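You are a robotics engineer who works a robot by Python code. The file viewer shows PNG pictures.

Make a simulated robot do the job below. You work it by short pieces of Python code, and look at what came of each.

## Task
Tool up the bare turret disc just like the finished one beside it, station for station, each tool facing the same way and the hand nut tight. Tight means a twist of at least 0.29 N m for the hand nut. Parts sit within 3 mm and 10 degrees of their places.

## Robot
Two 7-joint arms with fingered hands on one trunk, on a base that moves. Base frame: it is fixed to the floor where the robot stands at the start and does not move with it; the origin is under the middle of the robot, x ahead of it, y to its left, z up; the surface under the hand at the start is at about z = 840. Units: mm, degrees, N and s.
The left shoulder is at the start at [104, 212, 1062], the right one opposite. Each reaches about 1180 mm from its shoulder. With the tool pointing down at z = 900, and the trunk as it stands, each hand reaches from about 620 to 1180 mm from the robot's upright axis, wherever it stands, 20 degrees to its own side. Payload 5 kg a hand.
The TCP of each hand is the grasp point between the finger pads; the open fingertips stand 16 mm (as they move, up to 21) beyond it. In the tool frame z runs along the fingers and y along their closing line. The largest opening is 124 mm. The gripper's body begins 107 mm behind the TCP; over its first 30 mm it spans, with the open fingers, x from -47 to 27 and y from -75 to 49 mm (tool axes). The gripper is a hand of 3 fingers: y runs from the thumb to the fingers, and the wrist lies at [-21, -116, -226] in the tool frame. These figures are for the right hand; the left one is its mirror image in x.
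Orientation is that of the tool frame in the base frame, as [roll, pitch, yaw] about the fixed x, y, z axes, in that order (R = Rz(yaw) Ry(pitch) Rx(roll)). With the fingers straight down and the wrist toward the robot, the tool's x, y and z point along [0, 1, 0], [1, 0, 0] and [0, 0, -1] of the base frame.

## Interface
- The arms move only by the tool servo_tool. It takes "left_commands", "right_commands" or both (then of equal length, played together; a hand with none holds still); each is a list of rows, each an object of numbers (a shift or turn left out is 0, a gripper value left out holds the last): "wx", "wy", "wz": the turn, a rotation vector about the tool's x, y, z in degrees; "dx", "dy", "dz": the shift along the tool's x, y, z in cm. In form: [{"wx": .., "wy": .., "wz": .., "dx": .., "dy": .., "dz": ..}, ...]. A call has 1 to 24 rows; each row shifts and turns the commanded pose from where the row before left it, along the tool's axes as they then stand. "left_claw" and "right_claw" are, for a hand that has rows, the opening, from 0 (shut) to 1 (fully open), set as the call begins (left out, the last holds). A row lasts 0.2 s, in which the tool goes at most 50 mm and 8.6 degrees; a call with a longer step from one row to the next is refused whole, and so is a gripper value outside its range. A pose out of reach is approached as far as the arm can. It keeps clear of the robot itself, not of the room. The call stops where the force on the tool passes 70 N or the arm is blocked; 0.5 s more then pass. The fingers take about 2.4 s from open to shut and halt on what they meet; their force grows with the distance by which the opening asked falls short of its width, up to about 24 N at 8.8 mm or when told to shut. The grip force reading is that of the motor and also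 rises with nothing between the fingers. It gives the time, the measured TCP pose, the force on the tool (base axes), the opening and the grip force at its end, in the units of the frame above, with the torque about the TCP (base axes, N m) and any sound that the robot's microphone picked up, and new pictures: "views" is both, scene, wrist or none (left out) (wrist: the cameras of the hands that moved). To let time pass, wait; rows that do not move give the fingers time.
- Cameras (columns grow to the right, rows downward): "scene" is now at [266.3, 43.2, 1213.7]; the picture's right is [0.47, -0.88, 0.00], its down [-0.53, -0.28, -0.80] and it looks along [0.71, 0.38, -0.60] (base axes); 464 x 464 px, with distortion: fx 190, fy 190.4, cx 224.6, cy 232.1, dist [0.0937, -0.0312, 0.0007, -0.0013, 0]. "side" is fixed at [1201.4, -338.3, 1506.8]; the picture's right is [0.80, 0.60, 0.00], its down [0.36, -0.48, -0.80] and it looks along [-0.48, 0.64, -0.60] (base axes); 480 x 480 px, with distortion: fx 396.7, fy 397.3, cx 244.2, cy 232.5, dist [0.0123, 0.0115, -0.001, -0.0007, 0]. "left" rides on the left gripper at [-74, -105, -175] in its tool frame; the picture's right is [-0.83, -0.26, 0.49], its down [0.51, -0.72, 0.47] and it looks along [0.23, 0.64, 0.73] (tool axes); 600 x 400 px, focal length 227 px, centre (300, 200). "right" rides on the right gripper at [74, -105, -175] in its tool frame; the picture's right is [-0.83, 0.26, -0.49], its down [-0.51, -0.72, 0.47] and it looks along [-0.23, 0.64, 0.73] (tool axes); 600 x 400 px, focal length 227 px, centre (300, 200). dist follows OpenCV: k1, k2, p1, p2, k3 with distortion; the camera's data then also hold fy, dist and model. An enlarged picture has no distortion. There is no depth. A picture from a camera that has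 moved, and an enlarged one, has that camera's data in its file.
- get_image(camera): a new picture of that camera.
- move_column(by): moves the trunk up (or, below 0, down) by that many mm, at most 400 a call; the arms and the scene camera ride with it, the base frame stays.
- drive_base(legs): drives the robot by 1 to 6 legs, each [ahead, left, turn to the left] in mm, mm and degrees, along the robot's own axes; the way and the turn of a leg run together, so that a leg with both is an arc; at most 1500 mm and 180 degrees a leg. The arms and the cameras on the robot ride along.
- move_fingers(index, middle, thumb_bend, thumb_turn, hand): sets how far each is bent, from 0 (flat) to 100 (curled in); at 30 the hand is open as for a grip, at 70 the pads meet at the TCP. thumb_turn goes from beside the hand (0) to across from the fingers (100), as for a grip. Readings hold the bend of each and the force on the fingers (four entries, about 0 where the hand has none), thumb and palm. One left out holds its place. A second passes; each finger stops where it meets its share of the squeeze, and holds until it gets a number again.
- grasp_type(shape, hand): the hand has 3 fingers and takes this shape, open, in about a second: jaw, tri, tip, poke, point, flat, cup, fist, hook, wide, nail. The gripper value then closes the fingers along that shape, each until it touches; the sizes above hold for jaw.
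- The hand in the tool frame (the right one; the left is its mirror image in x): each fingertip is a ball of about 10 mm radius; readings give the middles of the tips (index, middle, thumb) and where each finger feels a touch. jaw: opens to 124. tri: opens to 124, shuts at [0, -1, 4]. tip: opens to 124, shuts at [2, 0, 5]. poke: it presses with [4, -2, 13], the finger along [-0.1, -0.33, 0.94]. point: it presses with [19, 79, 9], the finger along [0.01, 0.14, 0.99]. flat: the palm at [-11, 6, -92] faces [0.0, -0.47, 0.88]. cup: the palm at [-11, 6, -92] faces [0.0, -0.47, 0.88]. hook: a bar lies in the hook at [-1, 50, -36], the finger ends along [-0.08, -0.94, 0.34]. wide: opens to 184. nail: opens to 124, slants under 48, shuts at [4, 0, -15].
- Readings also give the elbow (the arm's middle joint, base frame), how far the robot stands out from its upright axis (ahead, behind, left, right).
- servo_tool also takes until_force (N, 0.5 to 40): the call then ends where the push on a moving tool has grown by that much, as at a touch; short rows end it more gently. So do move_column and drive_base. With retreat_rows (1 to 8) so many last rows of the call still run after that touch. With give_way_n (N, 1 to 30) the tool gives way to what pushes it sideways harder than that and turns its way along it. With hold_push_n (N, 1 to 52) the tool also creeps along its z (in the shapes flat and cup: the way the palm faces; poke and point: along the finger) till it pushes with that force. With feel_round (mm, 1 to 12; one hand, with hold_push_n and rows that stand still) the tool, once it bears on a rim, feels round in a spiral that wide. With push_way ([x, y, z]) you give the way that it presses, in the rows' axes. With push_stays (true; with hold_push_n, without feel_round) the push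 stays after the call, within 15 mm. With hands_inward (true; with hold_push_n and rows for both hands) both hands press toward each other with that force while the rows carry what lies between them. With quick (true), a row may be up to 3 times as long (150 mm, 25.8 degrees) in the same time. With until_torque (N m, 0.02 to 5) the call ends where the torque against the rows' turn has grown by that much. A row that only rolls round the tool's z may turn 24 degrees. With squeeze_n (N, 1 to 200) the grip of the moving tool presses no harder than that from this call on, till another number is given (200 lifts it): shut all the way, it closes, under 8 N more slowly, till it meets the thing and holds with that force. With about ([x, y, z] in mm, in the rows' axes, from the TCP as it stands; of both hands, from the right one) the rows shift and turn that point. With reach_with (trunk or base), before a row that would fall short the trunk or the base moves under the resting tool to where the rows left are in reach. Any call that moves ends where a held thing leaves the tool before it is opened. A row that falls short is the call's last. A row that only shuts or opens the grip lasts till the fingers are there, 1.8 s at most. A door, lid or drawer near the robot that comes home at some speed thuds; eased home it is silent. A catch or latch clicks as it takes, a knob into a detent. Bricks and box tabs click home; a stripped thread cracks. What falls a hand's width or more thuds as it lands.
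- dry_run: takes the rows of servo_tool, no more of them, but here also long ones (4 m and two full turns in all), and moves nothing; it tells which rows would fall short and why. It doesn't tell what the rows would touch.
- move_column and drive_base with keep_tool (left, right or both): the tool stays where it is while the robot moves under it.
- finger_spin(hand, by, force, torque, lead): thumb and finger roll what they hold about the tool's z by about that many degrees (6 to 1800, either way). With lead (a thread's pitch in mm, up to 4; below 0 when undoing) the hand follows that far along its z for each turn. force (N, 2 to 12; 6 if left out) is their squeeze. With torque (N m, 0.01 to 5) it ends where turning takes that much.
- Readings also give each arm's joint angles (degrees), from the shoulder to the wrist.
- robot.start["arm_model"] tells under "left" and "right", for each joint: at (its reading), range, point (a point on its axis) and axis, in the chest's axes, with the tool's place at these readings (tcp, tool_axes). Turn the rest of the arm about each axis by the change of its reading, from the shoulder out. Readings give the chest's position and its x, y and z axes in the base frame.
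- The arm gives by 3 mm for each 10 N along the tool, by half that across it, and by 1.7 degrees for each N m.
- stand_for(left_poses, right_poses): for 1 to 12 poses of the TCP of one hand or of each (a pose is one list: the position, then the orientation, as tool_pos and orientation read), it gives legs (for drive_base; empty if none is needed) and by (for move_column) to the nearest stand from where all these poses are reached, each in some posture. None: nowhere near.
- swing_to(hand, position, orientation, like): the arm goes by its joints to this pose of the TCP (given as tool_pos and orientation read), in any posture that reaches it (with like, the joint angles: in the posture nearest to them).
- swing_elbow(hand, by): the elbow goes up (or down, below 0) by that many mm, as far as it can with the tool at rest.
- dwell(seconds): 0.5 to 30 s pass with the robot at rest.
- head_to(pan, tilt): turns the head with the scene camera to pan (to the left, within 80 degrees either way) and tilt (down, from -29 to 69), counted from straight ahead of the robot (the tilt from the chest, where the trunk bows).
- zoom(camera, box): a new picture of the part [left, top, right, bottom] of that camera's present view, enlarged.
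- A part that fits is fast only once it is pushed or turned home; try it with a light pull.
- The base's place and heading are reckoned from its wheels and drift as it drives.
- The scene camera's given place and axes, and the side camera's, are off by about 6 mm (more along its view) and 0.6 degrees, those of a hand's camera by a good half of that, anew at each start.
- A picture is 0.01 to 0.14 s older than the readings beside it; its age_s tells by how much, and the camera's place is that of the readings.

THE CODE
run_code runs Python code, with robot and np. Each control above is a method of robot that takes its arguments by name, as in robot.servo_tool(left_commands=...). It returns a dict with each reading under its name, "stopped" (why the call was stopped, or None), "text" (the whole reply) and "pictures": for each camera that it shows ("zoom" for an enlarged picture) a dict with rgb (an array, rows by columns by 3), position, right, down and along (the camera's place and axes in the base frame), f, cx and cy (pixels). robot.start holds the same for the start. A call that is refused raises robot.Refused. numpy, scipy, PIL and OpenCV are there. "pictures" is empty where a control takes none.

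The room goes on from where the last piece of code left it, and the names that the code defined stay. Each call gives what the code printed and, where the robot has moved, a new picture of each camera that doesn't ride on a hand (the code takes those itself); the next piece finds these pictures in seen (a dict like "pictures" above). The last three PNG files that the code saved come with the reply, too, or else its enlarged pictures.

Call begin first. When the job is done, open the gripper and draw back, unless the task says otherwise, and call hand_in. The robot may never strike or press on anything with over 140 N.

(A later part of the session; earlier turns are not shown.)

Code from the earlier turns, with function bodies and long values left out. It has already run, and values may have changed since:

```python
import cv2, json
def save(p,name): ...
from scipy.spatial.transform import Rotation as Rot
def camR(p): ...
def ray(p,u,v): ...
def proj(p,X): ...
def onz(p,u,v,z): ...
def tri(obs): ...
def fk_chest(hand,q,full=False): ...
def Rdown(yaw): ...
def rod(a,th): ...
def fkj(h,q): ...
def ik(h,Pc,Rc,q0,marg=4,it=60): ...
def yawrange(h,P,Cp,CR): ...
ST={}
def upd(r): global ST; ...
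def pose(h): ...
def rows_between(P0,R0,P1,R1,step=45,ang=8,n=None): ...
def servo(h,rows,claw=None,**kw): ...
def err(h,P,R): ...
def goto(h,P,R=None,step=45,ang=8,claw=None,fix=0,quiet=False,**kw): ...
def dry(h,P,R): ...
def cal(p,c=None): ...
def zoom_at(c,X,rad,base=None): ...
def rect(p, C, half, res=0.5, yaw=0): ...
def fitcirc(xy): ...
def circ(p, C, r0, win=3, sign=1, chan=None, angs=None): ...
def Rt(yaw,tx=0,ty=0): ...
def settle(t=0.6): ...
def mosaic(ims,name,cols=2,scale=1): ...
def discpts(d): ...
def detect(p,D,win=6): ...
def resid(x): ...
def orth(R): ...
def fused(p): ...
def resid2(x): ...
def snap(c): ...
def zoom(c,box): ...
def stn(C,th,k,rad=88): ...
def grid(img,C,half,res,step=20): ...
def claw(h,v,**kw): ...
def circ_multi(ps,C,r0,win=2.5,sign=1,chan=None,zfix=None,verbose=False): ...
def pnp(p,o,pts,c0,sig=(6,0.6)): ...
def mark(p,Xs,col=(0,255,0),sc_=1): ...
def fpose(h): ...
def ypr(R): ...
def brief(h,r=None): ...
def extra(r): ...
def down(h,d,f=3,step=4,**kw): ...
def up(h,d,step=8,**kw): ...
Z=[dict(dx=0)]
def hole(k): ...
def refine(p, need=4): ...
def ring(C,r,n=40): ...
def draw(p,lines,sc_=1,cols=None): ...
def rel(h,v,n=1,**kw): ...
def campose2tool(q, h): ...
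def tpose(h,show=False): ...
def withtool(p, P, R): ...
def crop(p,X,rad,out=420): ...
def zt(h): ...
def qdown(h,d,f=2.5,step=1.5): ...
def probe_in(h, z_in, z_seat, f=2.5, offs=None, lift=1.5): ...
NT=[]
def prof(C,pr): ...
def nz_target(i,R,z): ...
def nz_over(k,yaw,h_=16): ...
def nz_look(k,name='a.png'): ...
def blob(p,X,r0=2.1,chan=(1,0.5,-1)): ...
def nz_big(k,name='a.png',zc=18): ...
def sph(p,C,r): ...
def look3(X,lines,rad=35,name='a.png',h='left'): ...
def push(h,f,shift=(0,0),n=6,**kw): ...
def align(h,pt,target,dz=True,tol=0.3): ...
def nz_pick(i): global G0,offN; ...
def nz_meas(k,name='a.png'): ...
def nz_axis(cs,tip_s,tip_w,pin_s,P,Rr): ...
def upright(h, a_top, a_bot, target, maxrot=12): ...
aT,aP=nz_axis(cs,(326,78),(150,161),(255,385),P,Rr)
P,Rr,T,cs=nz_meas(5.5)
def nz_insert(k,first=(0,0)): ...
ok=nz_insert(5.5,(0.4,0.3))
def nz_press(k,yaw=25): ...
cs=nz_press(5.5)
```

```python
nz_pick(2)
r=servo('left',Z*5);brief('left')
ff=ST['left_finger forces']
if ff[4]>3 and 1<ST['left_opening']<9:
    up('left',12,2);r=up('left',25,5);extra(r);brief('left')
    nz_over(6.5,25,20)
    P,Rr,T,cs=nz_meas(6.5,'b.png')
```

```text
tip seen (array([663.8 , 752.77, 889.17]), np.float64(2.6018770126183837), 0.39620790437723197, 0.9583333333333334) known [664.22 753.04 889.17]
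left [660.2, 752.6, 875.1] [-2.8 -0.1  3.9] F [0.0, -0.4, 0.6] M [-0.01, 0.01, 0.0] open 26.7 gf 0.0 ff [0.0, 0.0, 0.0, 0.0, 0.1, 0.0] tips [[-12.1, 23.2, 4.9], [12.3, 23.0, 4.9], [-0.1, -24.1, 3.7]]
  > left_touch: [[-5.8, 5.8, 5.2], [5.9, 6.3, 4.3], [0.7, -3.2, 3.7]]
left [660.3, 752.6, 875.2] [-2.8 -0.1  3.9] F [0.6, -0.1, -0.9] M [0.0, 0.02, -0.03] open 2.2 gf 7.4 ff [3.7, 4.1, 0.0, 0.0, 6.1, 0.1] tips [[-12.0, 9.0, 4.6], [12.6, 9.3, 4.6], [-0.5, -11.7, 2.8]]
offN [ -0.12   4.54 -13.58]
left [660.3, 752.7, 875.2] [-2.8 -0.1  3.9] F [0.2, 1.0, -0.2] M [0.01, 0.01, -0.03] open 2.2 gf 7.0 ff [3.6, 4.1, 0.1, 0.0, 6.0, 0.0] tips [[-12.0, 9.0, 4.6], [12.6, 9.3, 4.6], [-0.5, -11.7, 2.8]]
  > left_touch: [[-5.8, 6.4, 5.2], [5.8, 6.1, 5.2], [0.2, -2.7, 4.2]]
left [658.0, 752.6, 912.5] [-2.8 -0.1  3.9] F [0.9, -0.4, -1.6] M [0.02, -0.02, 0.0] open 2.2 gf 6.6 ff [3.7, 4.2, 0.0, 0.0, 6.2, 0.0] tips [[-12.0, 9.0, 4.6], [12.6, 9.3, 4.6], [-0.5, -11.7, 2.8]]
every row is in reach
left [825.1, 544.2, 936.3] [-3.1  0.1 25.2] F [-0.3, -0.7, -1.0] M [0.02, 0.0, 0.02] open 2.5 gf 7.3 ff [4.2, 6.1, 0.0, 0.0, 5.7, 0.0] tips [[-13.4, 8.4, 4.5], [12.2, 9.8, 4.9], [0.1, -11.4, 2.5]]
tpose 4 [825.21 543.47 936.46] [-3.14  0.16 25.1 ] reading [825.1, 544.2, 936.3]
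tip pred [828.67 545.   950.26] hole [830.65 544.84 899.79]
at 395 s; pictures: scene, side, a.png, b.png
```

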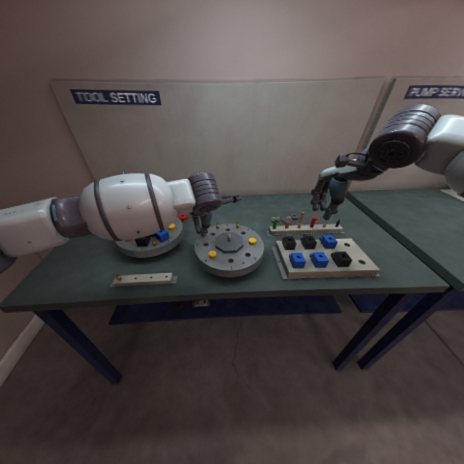

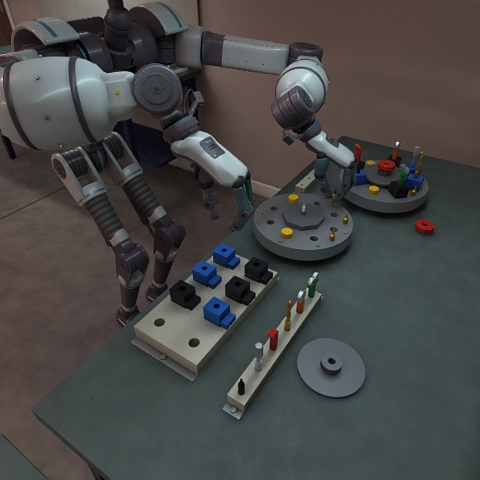

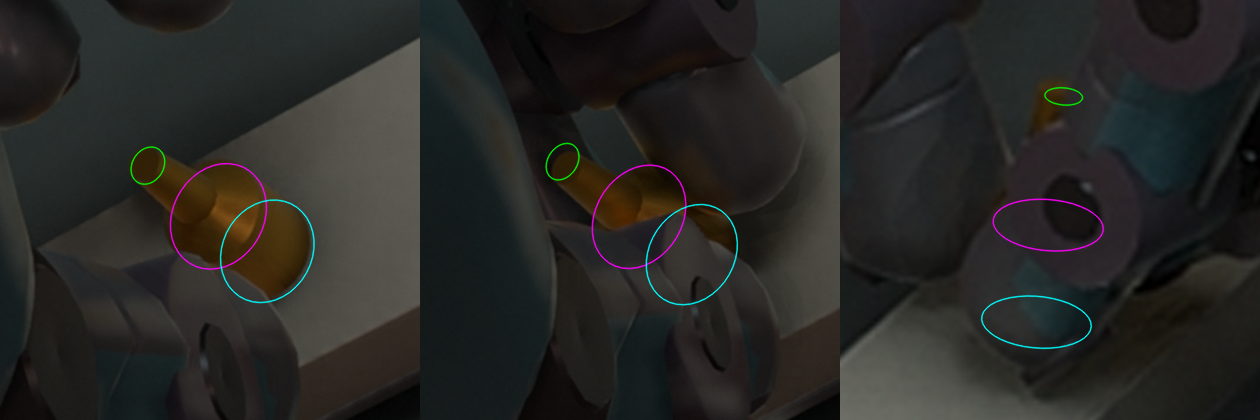

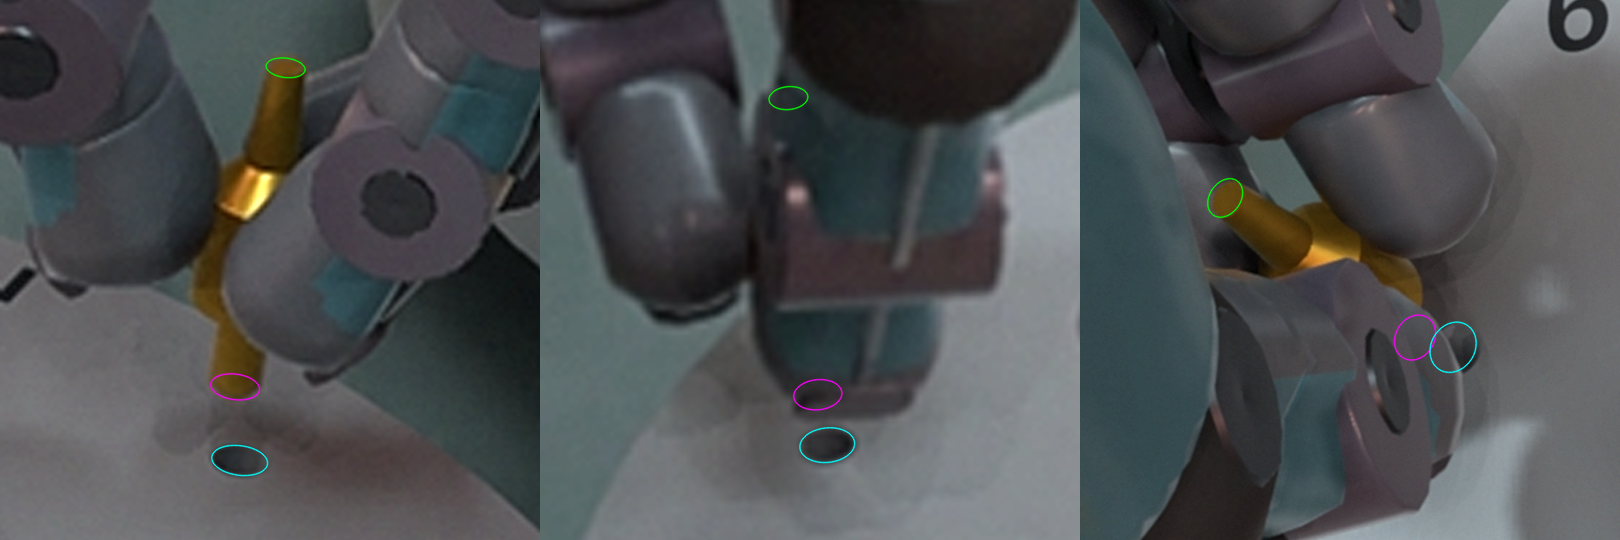

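```python
aT,aP=nz_axis(cs,(285,68),(145,198),(235,385),P,Rr)
P,Rr=upright('left',aT,aP,hole(6.5)+[0,0,4])
offN=aT
ok=nz_insert(6.5,(0,0))
if ok:
    for f in (6,9):
        r=push('left',f,n=7)
        if 'snap' in r['text']: break
    brief('left')
c1=nz_big(6.5)
```

```text
tip [828.66 545.03 950.15] [0.0, 0.0] pin [828.57 545.3  908.75] scene px [[274.62 394.85]] tilt [ 0.12 -0.37]
tilt 0.38703535587211835
aligned [830.98 545.38 904.  ] target [830.65 544.84 903.79] n 4 [-3.19  0.13 25.14]
seat z 915.6453547063089
  try [0. 0.] -> [828.2, 543.4, 926.7] F [0.1, 1.0, 0.2] open 0.4 stop
  try [0.8 0. ] -> [829.1, 544.0, 927.9] F [0.3, -0.2, 0.8] open 1.3 stop
  try [-0.4   0.69] -> [825.8, 543.9, 925.1] F [-0.3, 0.0, -0.5] open 1.4 stop
ok True tip height 38.28297054110362
push 6 TCP [827.2 543.4 921.9] F [-0.25, 0.12, 3.6] [-0.5, 0.1, 5.2] index [839.6  535.85 918.02] [-12.1   7.8   4.3]
push 9 TCP [827.  542.7 918.8] F [0.09, 0.49, 7.74] [-0.6, 0.3, 8.4] index [839.4  535.14 914.95] [-12.1   7.8   4.3]
left [827.0, 542.7, 918.8] [-3.1  0.1 25.1] F [-0.6, 0.3, 8.4] M [0.02, -0.07, -0.02] open 1.5 gf 10.1 ff [7.7, 11.3, 0.0, 0.0, 10.8, 0.0] tips [[-12.1, 7.8, 4.3], [11.8, 9.4, 4.3], [-0.5, -11.4, 2.4]]
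tpose 4 [826.46 542.93 919.56] [-3.1   0.08 25.14] reading [827.0, 542.7, 918.8]
at 409 s; pictures: scene, side, a.png
```

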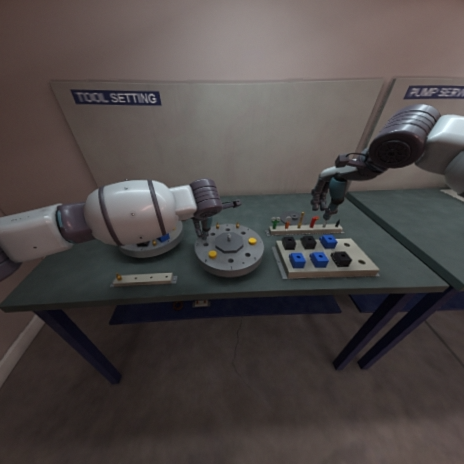

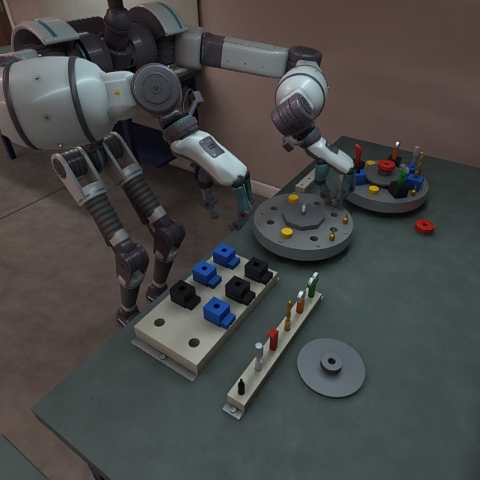

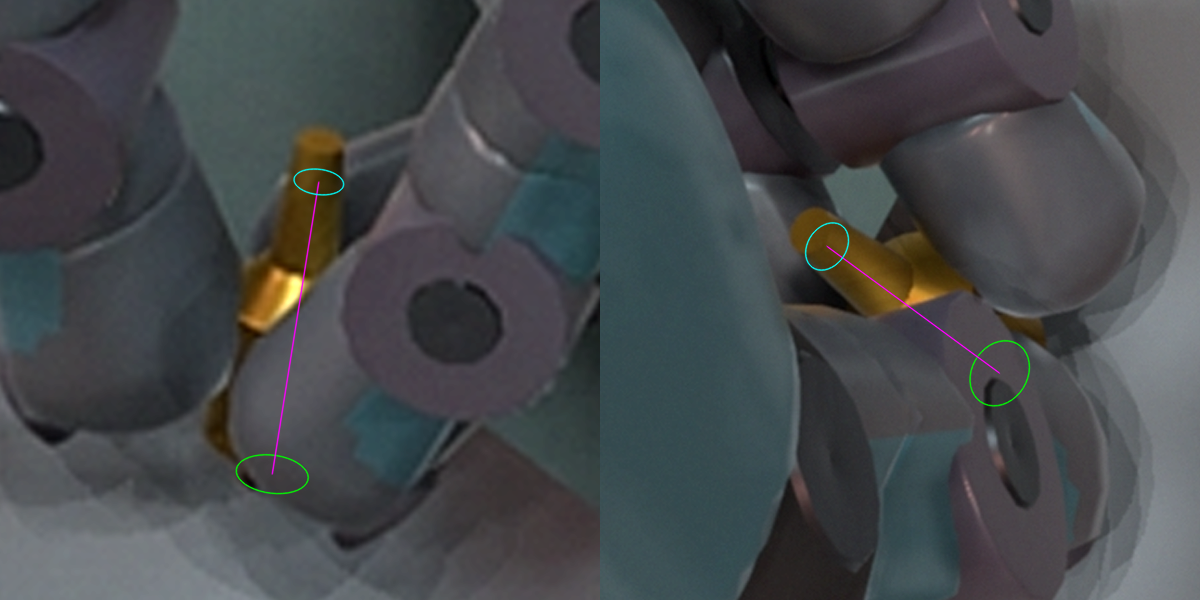

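```python
cs=nz_press(6.5)
```

```text
push 1.5 TCP [826.9 542.7 919.3] F [0.13, 0.14, 3.31] [1.1, 0.3, 2.0] index [839.28 535.14 915.4 ] [-12.1   7.8   4.3]
aligned [830.19 545.04 929.49] target [830.65 544.84 929.79] n 4 [-2.82  0.01 25.1 ]
left [823.8, 542.6, 934.3] [-2.9  0.  25.1] F [-0.6, -0.4, 0.0] M [-0.02, -0.01, -0.01] open 0.0 gf 10.4 ff [0.0, 0.0, 0.0, 0.1, 0.0, 0.0] tips [[-11.7, 5.6, 5.2], [13.2, 5.0, 3.9], [0.6, -5.5, 3.6]]
push 5 TCP [824.  542.6 929.4] F [-0.11, 0.0, 3.47] [0.0, -0.3, 3.8] index [832.83 534.25 926.13] [-11.3   4.3   3.5]
push 9 TCP [823.3 542.4 926.6] F [-0.84, 0.62, 8.2] [-1.4, 0.4, 8.2] index [830.48 532.73 922.95] [-11.8   2.2   3.8]
push 13 TCP [824.8 542.6 923.4] F [-1.73, 0.83, 10.57] [-2.5, 1.3, 13.1] index [831.56 532.75 919.8 ] [-11.8   1.7   3.7]
  >> heard: snap
push 1.5 TCP [825.1 542.6 924.9] F [-1.78, 0.43, 4.07] [0.2, -0.2, 1.2] index [832.71 533.02 920.54] [-11.9   2.6   4.5]
at 428 s; pictures: scene, side, a.png
```

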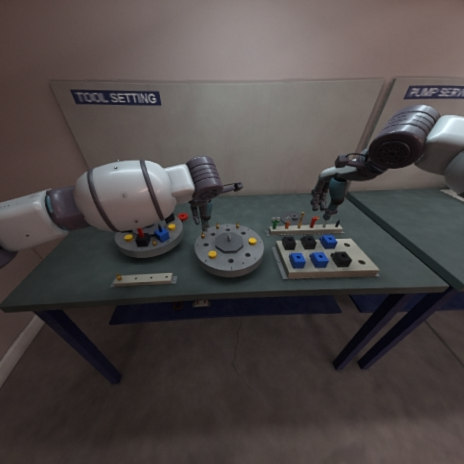

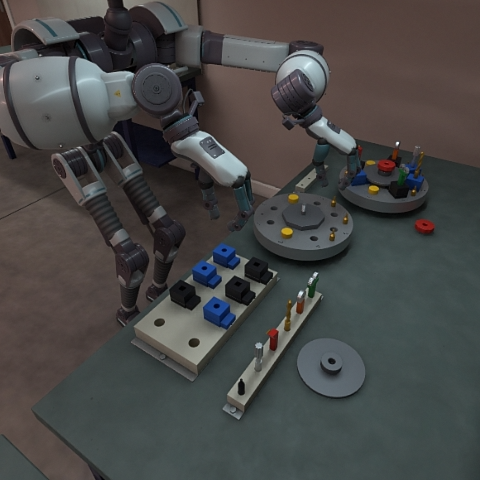

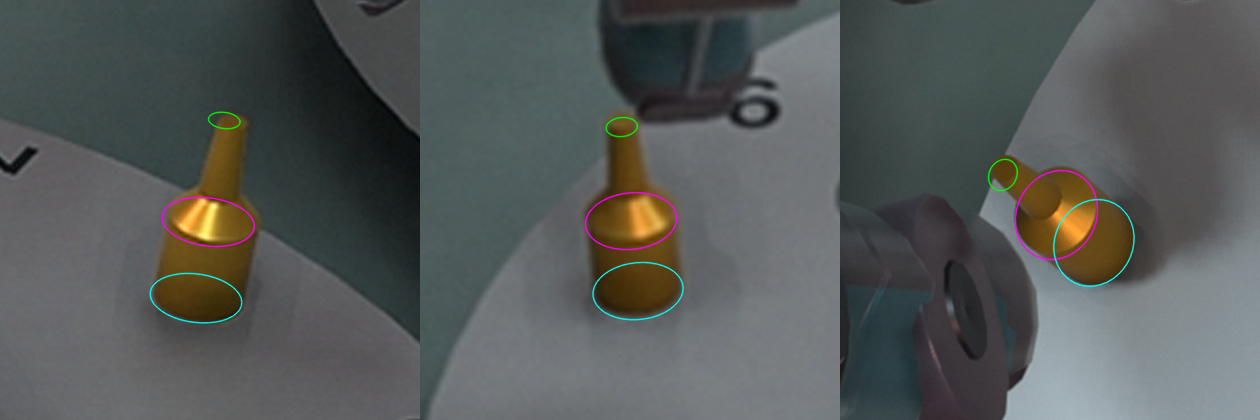

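```python
goto('right',[780,0,1060],Rt(4),quiet=True)
nz_pick(3)
r=servo('left',Z*5);brief('left')
ff=ST['left_finger forces']
if ff[4]>3 and 1<ST['left_opening']<9:
    up('left',12,2);r=up('left',25,5);extra(r);brief('left')
    nz_over(1.5,20,20)
    P,Rr,T,cs=nz_meas(1.5,'b.png')
```

```text
left at [823.7, 542.8, 999.8] [177.1, 0.0, 115.1] err [ 0.5 -3.4  0.2] [0. 0. 0.] F [0.5, 0.4, -0.6]
tip seen (array([659.21, 800.89, 889.6 ]), np.float64(2.346810878021615), 0.23213534646524725, 0.8333333333333334) known [660.87 802.57 889.6 ]
left [656.8, 804.4, 875.3] [-2.6 -0.1  4. ] F [-0.3, 0.3, -0.2] M [0.01, -0.01, -0.03] open 26.3 gf 0.0 ff [0.0, 0.1, 0.0, 0.0, 0.1, 0.0] tips [[-12.2, 23.2, 4.6], [13.0, 22.3, 4.8], [-0.2, -24.8, 3.7]]
  > left_touch: [[-7.3, 9.0, 4.3], [5.4, 6.9, 5.4], [-1.0, -0.8, 4.1]]
left [657.9, 802.8, 877.3] [-2.6 -0.1  4. ] F [-0.4, -0.1, -1.5] M [0.0, -0.01, 0.0] open 0.7 gf 7.6 ff [4.2, 3.3, 0.1, 0.0, 6.2, 0.0] tips [[-12.8, 13.3, 4.7], [12.8, 8.1, 5.0], [-1.4, -9.6, 3.1]]
offN [ -0.78   3.75 -12.12]
left [657.9, 802.9, 877.3] [-2.6 -0.1  4. ] F [-0.6, 0.4, -0.9] M [0.0, 0.02, 0.03] open 0.8 gf 6.4 ff [4.2, 3.4, 0.1, 0.1, 5.7, 0.1] tips [[-12.8, 13.3, 4.7], [12.8, 8.1, 5.0], [-0.1, -10.6, 3.4]]
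at 442 s; pictures: scene, side, a.png
```

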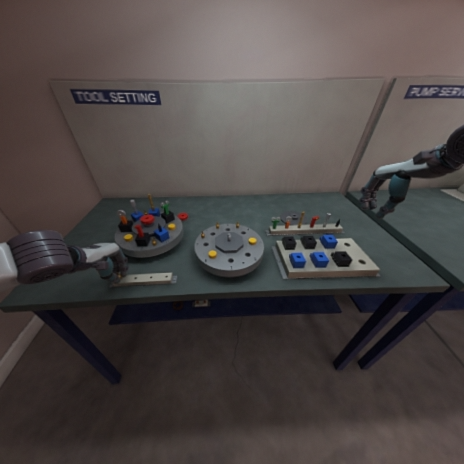

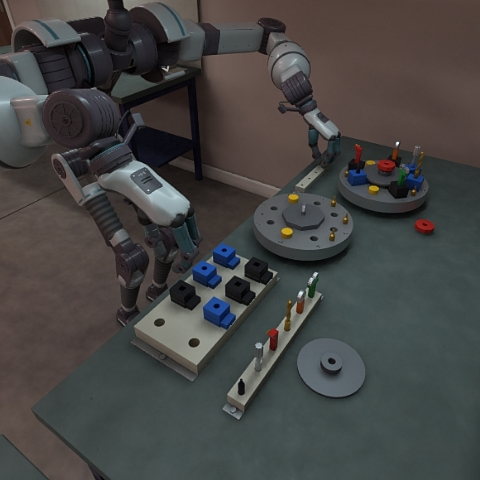

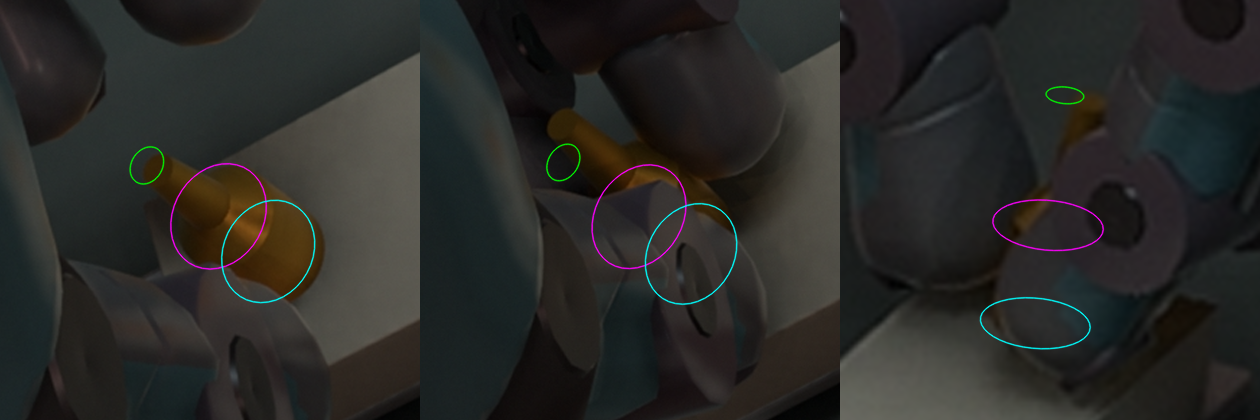

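```python
servo('left',Z*2,claw=0.2)
rel('left',[-1.8,-0.6,-1.0]);settle()
r=servo('left',Z*12,claw=0.0,squeeze_n=10);extra(r);brief('left')
G0=fpose('left');offN=G0[1].T@(NT[3]-G0[0]);print('offN',offN)
i=3
mosaic([draw(crop(zoom_at(c,NT[i],25),NT[i]-[0,0,15],25),prof(NT[i],[(2.2,0),(6.5,-17),(6.5,-30)])) for c in('left','side')],'a.png')
```

```text
> left_touch: [[-6.9, 8.5, 7.9], [5.8, 6.3, 5.4], [-1.3, -3.3, 2.5]]
left [655.4, 804.3, 876.1] [-2.6 -0.1  4. ] F [1.4, 1.3, 0.5] M [0.01, -0.04, -0.01] open 2.3 gf 9.7 ff [6.5, 5.9, 0.1, 0.0, 7.9, 0.1] tips [[-12.6, 10.2, 5.5], [11.8, 8.8, 5.7], [0.6, -11.1, 2.7]]
offN [ -1.08   6.09 -13.41]
at 448 s; pictures: scene, side, a.png
```

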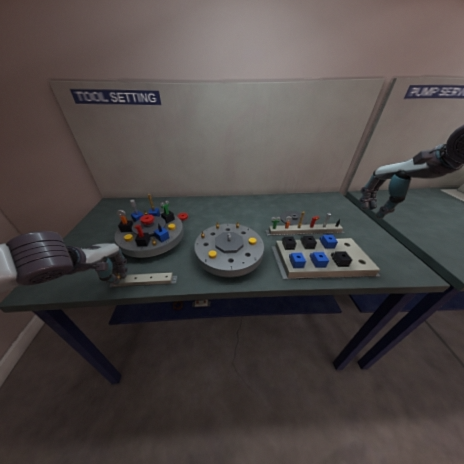

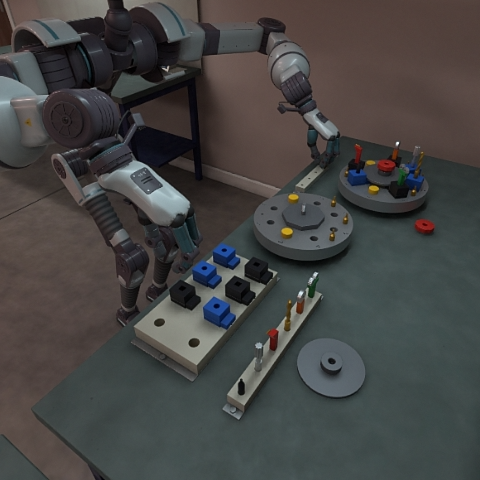

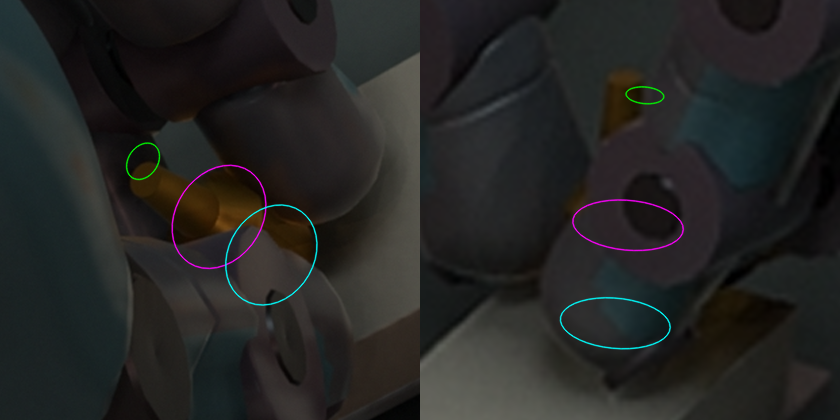

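```python
rel('left',[0.8,0.5,1]);up('left',12,2);r=up('left',25,5);extra(r);brief('left')
if ST['left_finger forces'][4]>3:
    nz_over(1.5,20,20)
    P,Rr,T,cs=nz_meas(1.5,'b.png')
```

```text
> left_touch: [[-6.0, 7.0, 5.3], [6.3, 5.7, 5.4], [-0.4, -2.9, 3.2]]
left [656.1, 802.2, 913.9] [-2.8 -0.2  4. ] F [1.3, -0.2, -0.2] M [0.0, -0.01, -0.03] open 2.3 gf 10.3 ff [5.0, 5.6, 0.0, 0.2, 8.3, 0.1] tips [[-12.6, 10.2, 5.5], [11.8, 8.8, 5.7], [0.6, -11.1, 2.7]]
left at [653.0, 803.1, 1001.1] [177.2, -0.2, 94.0] err [ 3.1 -0.9 -1.1] [0. 0. 0.] F [-0.4, 0.3, -0.3]
every row is in reach
left at [763.8, 563.0, 1000.4] [177.0, 0.0, 101.9] err [-3.8 -3.  -0.4] [ 0.  -0.   0.1] F [0.9, 0.0, -0.5]
left [693.5, 392.0, 935.4] [-2.8  0.3 20.1] F [0.8, -0.7, 0.0] M [-0.02, -0.02, -0.02] open 2.3 gf 9.4 ff [5.3, 6.1, 0.0, 0.0, 7.9, 0.1] tips [[-12.3, 9.3, 5.8], [11.8, 8.8, 5.7], [0.6, -11.1, 2.7]]
tpose 3 [692.73 390.91 936.04] [-2.75  0.27 20.18] reading [693.5, 392.0, 935.4]
tip pred [698.19 391.84 949.74] hole [698.36 393.07 899.79]
at 459 s; pictures: scene, side, b.png
```

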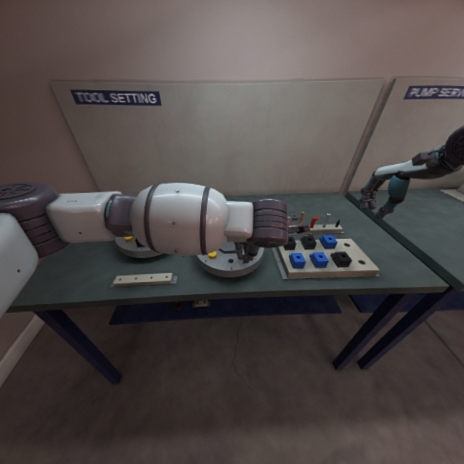

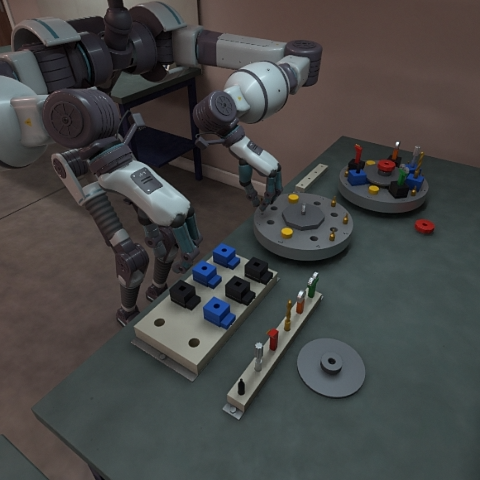

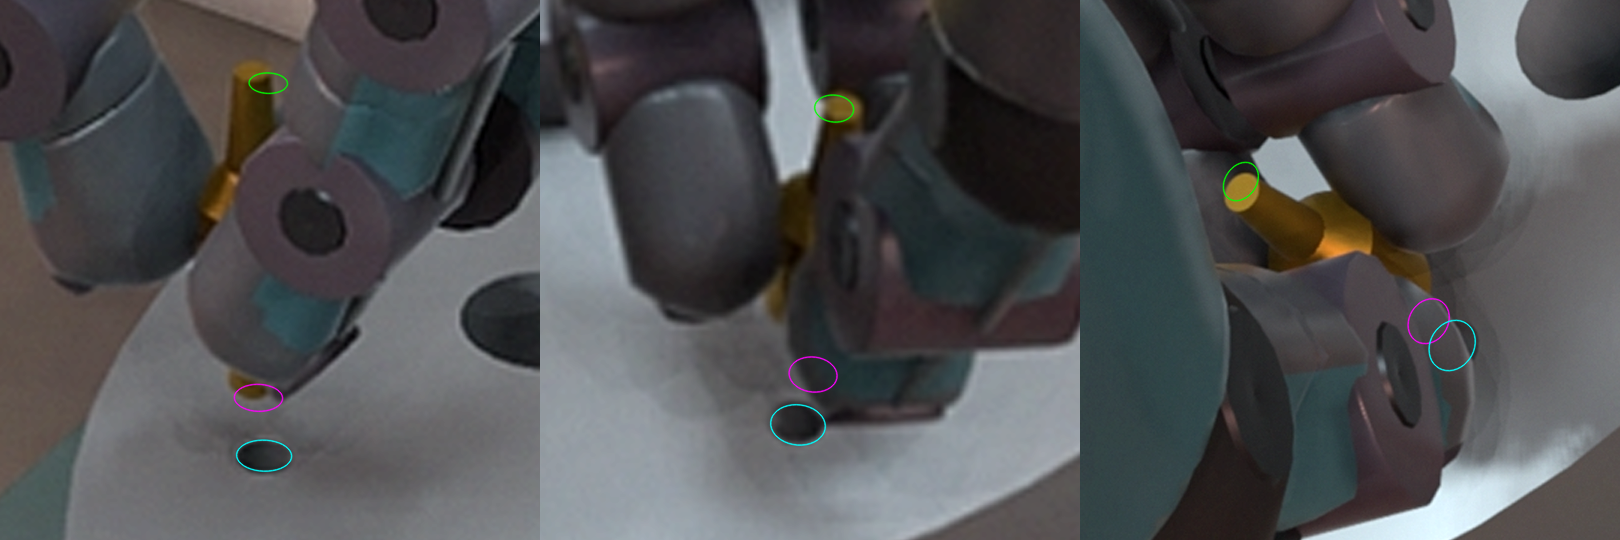

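```python
aT,aP=nz_axis(cs,(251,72),(162,192),(253,385),P,Rr)
print(proj(cs[1],P+Rr@aT))
P,Rr=upright('left',aT,aP,hole(1.5)+[0,0,4])
offN=aT
P,Rr,T,cs=nz_meas(1.5,'b.png')
ok=nz_insert(1.5,(hole(1.5)-(P+Rr@aP))[:2]*0.7)
if ok:
    for f in (6,9):
        r=push('left',f,n=7)
        if 'snap' in r['text']: break
    brief('left')
c1=nz_big(1.5)
```

```text
tip [696.44 390.94 950.78] [0.1, 0.1] pin [697.28 392.11 909.38] scene px [[271.16 372.87]] tilt [-1.16 -1.61]
[[303.5 112.5]]
tilt 1.9815602566105626
aligned [698.34 393.34 903.66] target [698.36 393.07 903.79] n 3 [-1.12  0.97 20.22]
tpose 3 [694.38 392.68 930.49] [-1.11  0.97 20.21] reading [693.4, 393.8, 930.4]
tip pred [698.42 393.02 945.13] hole [698.36 393.07 899.79]
seat z 915.1151219699503
  try [ 0.03 -0.16] -> [695.4, 392.9, 922.5] F [0.0, -0.8, 0.1] open 2.2 stop
ok True tip height 38.41577342061805
push 6 TCP [695.1 392.3 919.6] F [-0.42, 0.64, 3.41] [-0.8, 1.0, 4.8] index [708.22 383.89 914.25] [-12.3   9.3   5.8]
push 9 TCP [695.2 391.9 917. ] F [-0.92, 0.59, 7.44] [-1.3, 0.7, 7.6] index [708.35 383.54 911.65] [-12.3   9.3   5.8]
left [695.2, 391.9, 917.0] [-1.3  1.1 20.3] F [-1.3, 0.7, 7.6] M [0.03, -0.02, -0.01] open 2.4 gf 10.2 ff [5.4, 7.7, 0.0, 0.1, 9.8, 0.1] tips [[-12.3, 9.3, 5.8], [12.0, 8.8, 3.2], [0.6, -11.1, 2.7]]
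tpose 3 [694.9  392.22 918.09] [-1.42  1.1  20.19] reading [695.2, 391.9, 917.0]
at 466 s; pictures: scene, side, b.png, a.png
```

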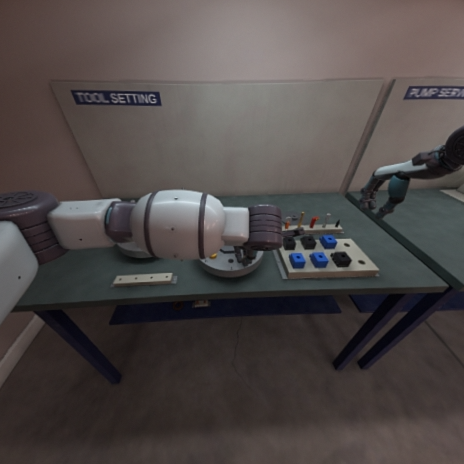

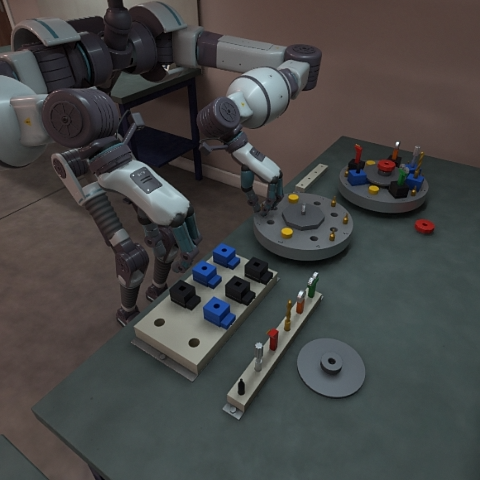

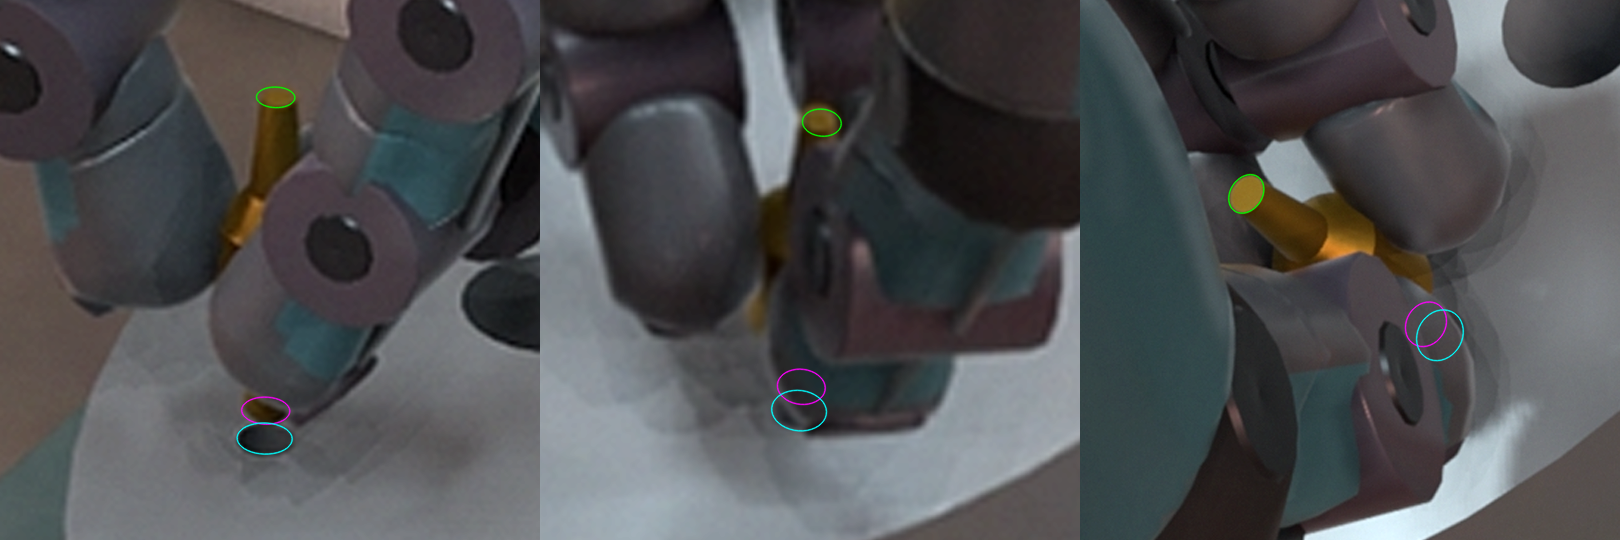

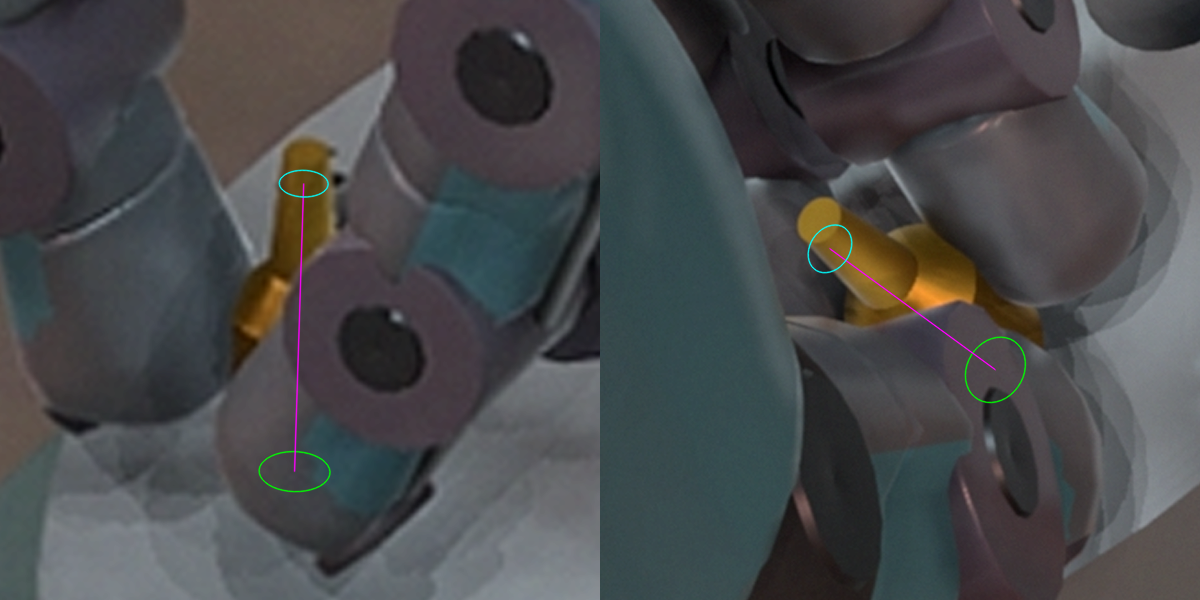

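```python
cs=nz_press(1.5,20)
```

```text
push 1.5 TCP [695.  392.9 918.7] F [-0.33, 0.24, 3.34] [0.2, 0.0, 0.7] index [708.11 384.51 913.32] [-12.3   9.3   5.8]
aligned [698.31 393.47 930.36] target [698.36 393.07 929.79] n 3 [-2.75  0.23 20.21]
left [689.7, 391.2, 934.6] [-2.7  0.2 20.1] F [-0.2, 0.0, -0.2] M [-0.02, 0.02, 0.02] open 0.0 gf 10.0 ff [0.1, 0.1, 0.0, 0.0, 0.1, 0.1] tips [[-13.3, 5.1, 3.4], [13.3, 5.4, 4.3], [-0.4, -6.5, 2.9]]
push 5 TCP [692.6 391.3 929.1] F [-0.7, 0.08, 3.14] [-0.7, 1.1, 6.2] index [700.86 382.37 925.48] [-11.2   4.5   3.9]
push 9 TCP [691.4 390.  927.9] F [-0.53, -0.11, 8.18] [-0.1, 1.0, 7.7] index [698.18 379.37 924.2 ] [-12.3   2.5   3.9]
push 13 TCP [691.3 390.8 922.8] F [-1.37, 0.2, 10.1] [-2.0, 0.3, 14.3] index [698.84 380.24 920.46] [-12.5   3.3   2.6]
  >> heard: snap
push 1.5 TCP [691.2 391.4 923.7] F [-2.35, 0.56, 3.9] [-2.1, 0.2, 2.5] index [698.47 380.95 919.71] [-12.3   3.    4.2]
at 485 s; pictures: scene, side, a.png
```

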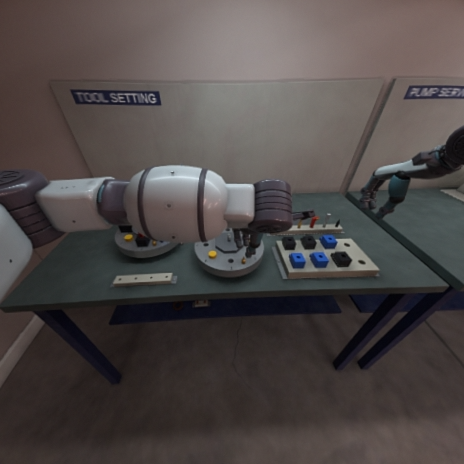

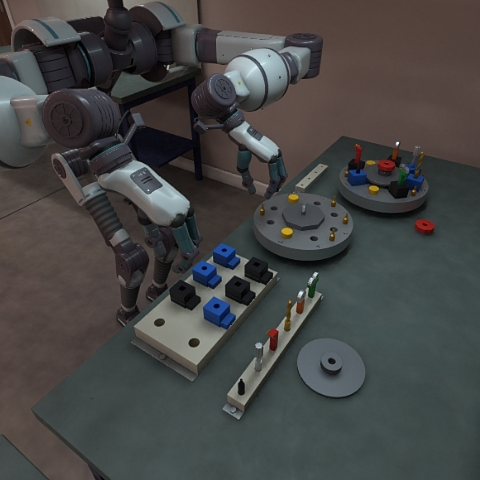

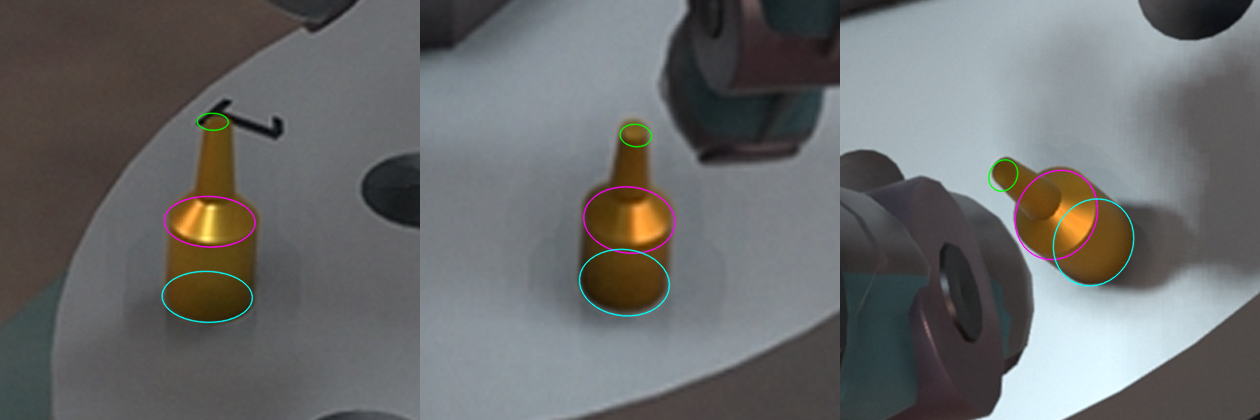

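```python
goto('left',[700,400,1080],None,quiet=True)
goto('left',[720,860,1130],Rt(0),quiet=True)
goto('right',[830,70,1020],Rt(4),quiet=True,claw=0.55);settle()
TH0=3.9;e1=np.array([np.cos(np.radians(TH0)),np.sin(np.radians(TH0)),0]);e2=np.array([-e1[1],e1[0],0])
B1=np.array([722.4,206.1,909.])
HS={'b1':B1,'b2':B1-75*e2,'k3':B1-150*e2,'k1':B1+90*e1,'k2':B1+90*e1-75*e2,'b3':B1+90*e1-150*e2}
b0=snap('right');HV={k:zoom_at('right',X,45,b0) for k,X in HS.items()}
def box(C,yaw,x0,x1,w,z):
    c,s_=np.cos(np.radians(yaw)),np.sin(np.radians(yaw));L=np.array([[x0,-w],[x1,-w],[x1,w],[x0,w],[x0,-w]])
    return np.c_[C[0]+c*L[:,0]-s_*L[:,1],C[1]+s_*L[:,0]+c*L[:,1],np.full(5,z)]
ims=[]
for k,X in HS.items():
    im=rect(HV[k],X,45,0.2,TH0);im=np.clip(im*1.5,0,255).astype(np.uint8);n=im.shape[0];c=(n-1)/2
    cv2.rectangle(im,(int(c-18/0.2),int(c-21/0.2)),(int(c+18/0.2),int(c+21/0.2)),(0,255,0),1);cv2.drawMarker(im,(int(c),int(c)),(0,255,0),cv2.MARKER_CROSS,9,1);cv2.putText(im,k,(5,20),0,0.7,(255,255,0),2)
    ims.append(im)
mosaic(ims,'a.png',3)
X=HS['b3'];q=crop(zoom_at('side',X,40),X-[0,0,15],45,600)
q2=crop(zoom_at('side',HS['k1'],40),HS['k1']-[0,0,15],45,600)
mosaic([draw(qq,[box(X,TH0,-21,21,18,909),box(X,TH0,-21,21,18,875),box(X,TH0,21,38,16,888)]) for qq,X in((q,HS['b3']),(q2,HS['k1']))],'b.png')
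```

```text
left at [723.4, 860.9, 1132.0] [180.0, -0.3, 89.4] err [-3.4 -0.9 -2. ] [-0.3  0.   0.6] F [-0.1, -0.2, -0.3]
at 490 s; pictures: scene, side, a.png, b.png
```

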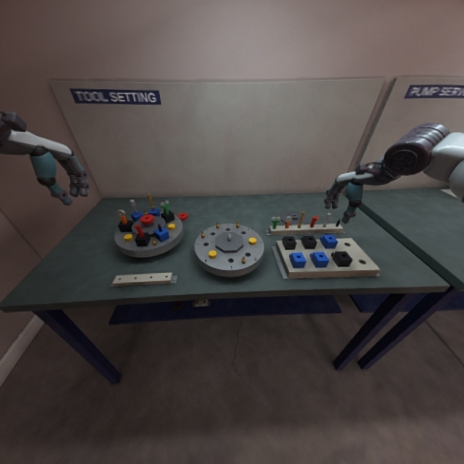

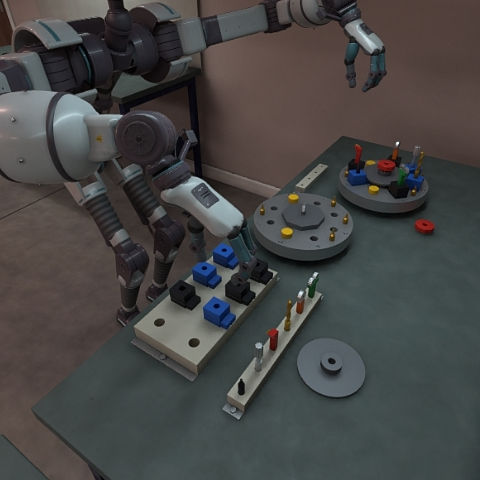

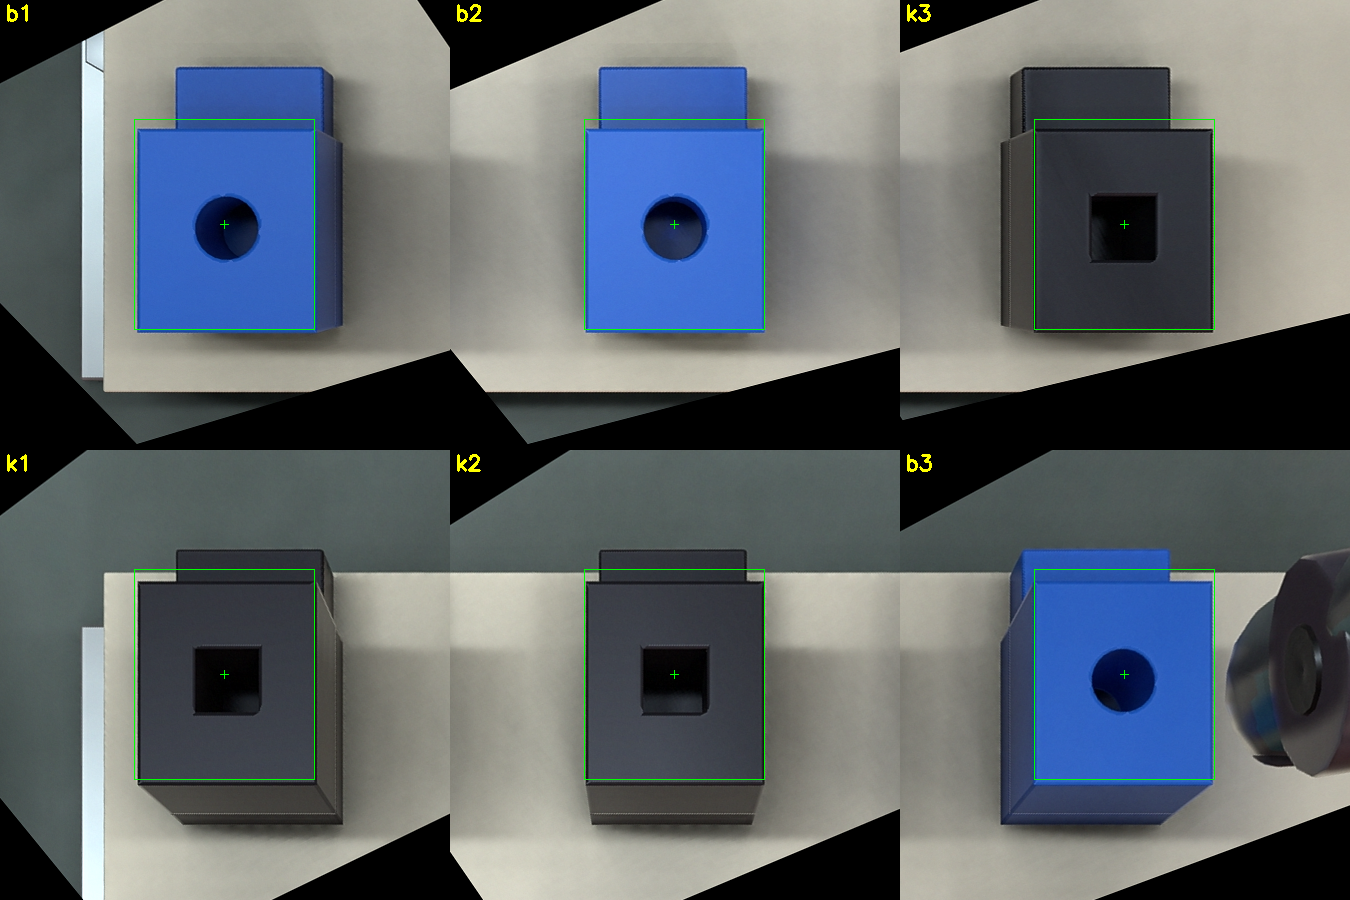

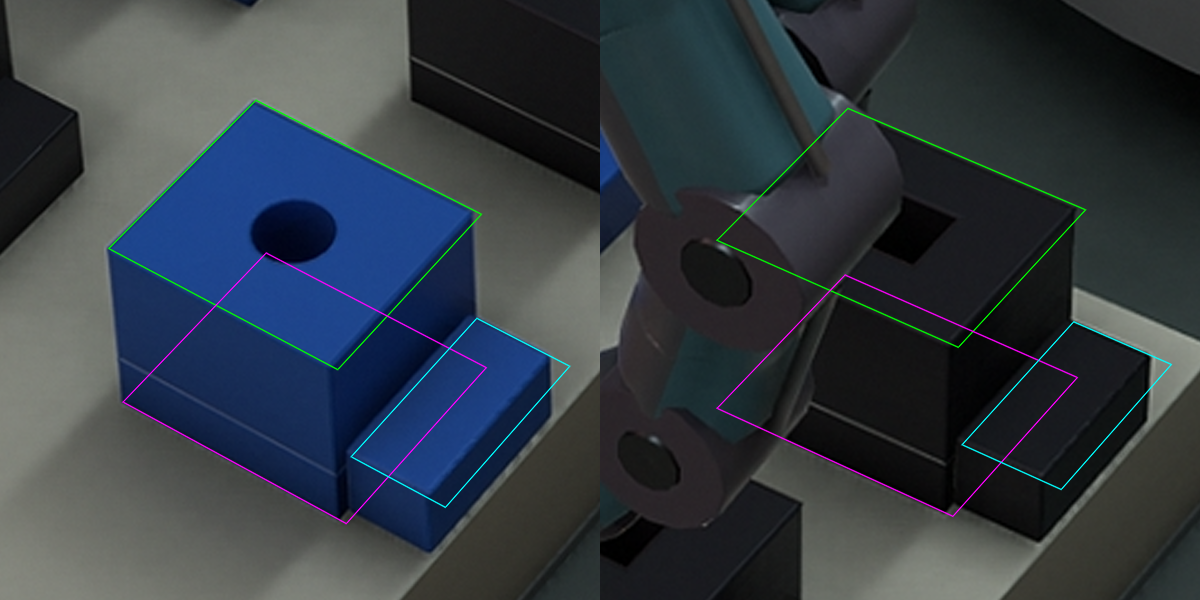

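```python
def dry_path(h,wps):
    # wps: list of (P,yaw) ; yaw interpolated as given
    P0,R0=pose(h);y0=ypr(R0)[2];rows=[]
    for P,y in wps:
        n=max(1,int(np.ceil(abs(y-y0)/40)),int(np.ceil(np.linalg.norm(np.array(P)-P0)/150)))
        Pa,Ra=P0,R0
        for i in range(1,n+1):
            Pi=P0+(np.array(P)-P0)*i/n;Ri=Rt(y0+(y-y0)*i/n)
            rows+=rows_between(Pa,Ra,Pi,Ri,n=1);Pa,Ra=Pi,Ri
        P0,R0,y0=Pa,Ra,y
    if len(rows)>24: return 'too many rows %d'%len(rows)
    return robot.dry_run(**{h+'_commands':rows})['text'].split('\n')[0]
def at(X,z): return np.array([X[0],X[1],z],float)
for k,hk,y0,y1 in [(1,'k3',4,4),(2,'b3',4,49),(4,'k1',4,139),(7,'k2',4,-86),(5,'b1',184,4),(6,'b2',184,49),(4,'k3',184,-41),(7,'k3',184,94)]:
    print(k,hk,y0,y1,dry_path('right',[(at(HS[hk],980),y0),(at(HS[hk],906),y0),(at(HS[hk],1000),y0),(at(hole(k),1000),y1),(at(hole(k),931),y1)]))
print(ST['right_joint angles'])
```

```text
1 k3 4 4 every row is in reach
2 b3 4 49 every row is in reach
4 k1 4 139 every row is in reach
7 k2 4 -86 every row is in reach
5 b1 184 4 every row is in reach
6 b2 184 49 every row is in reach
4 k3 184 -41 every row is in reach
7 k3 184 94 every row is in reach
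[126.8, 64.7, -94.0, 99.7, 72.4, -60.7, 36.6]
at 490 s; pictures: scene, side
```

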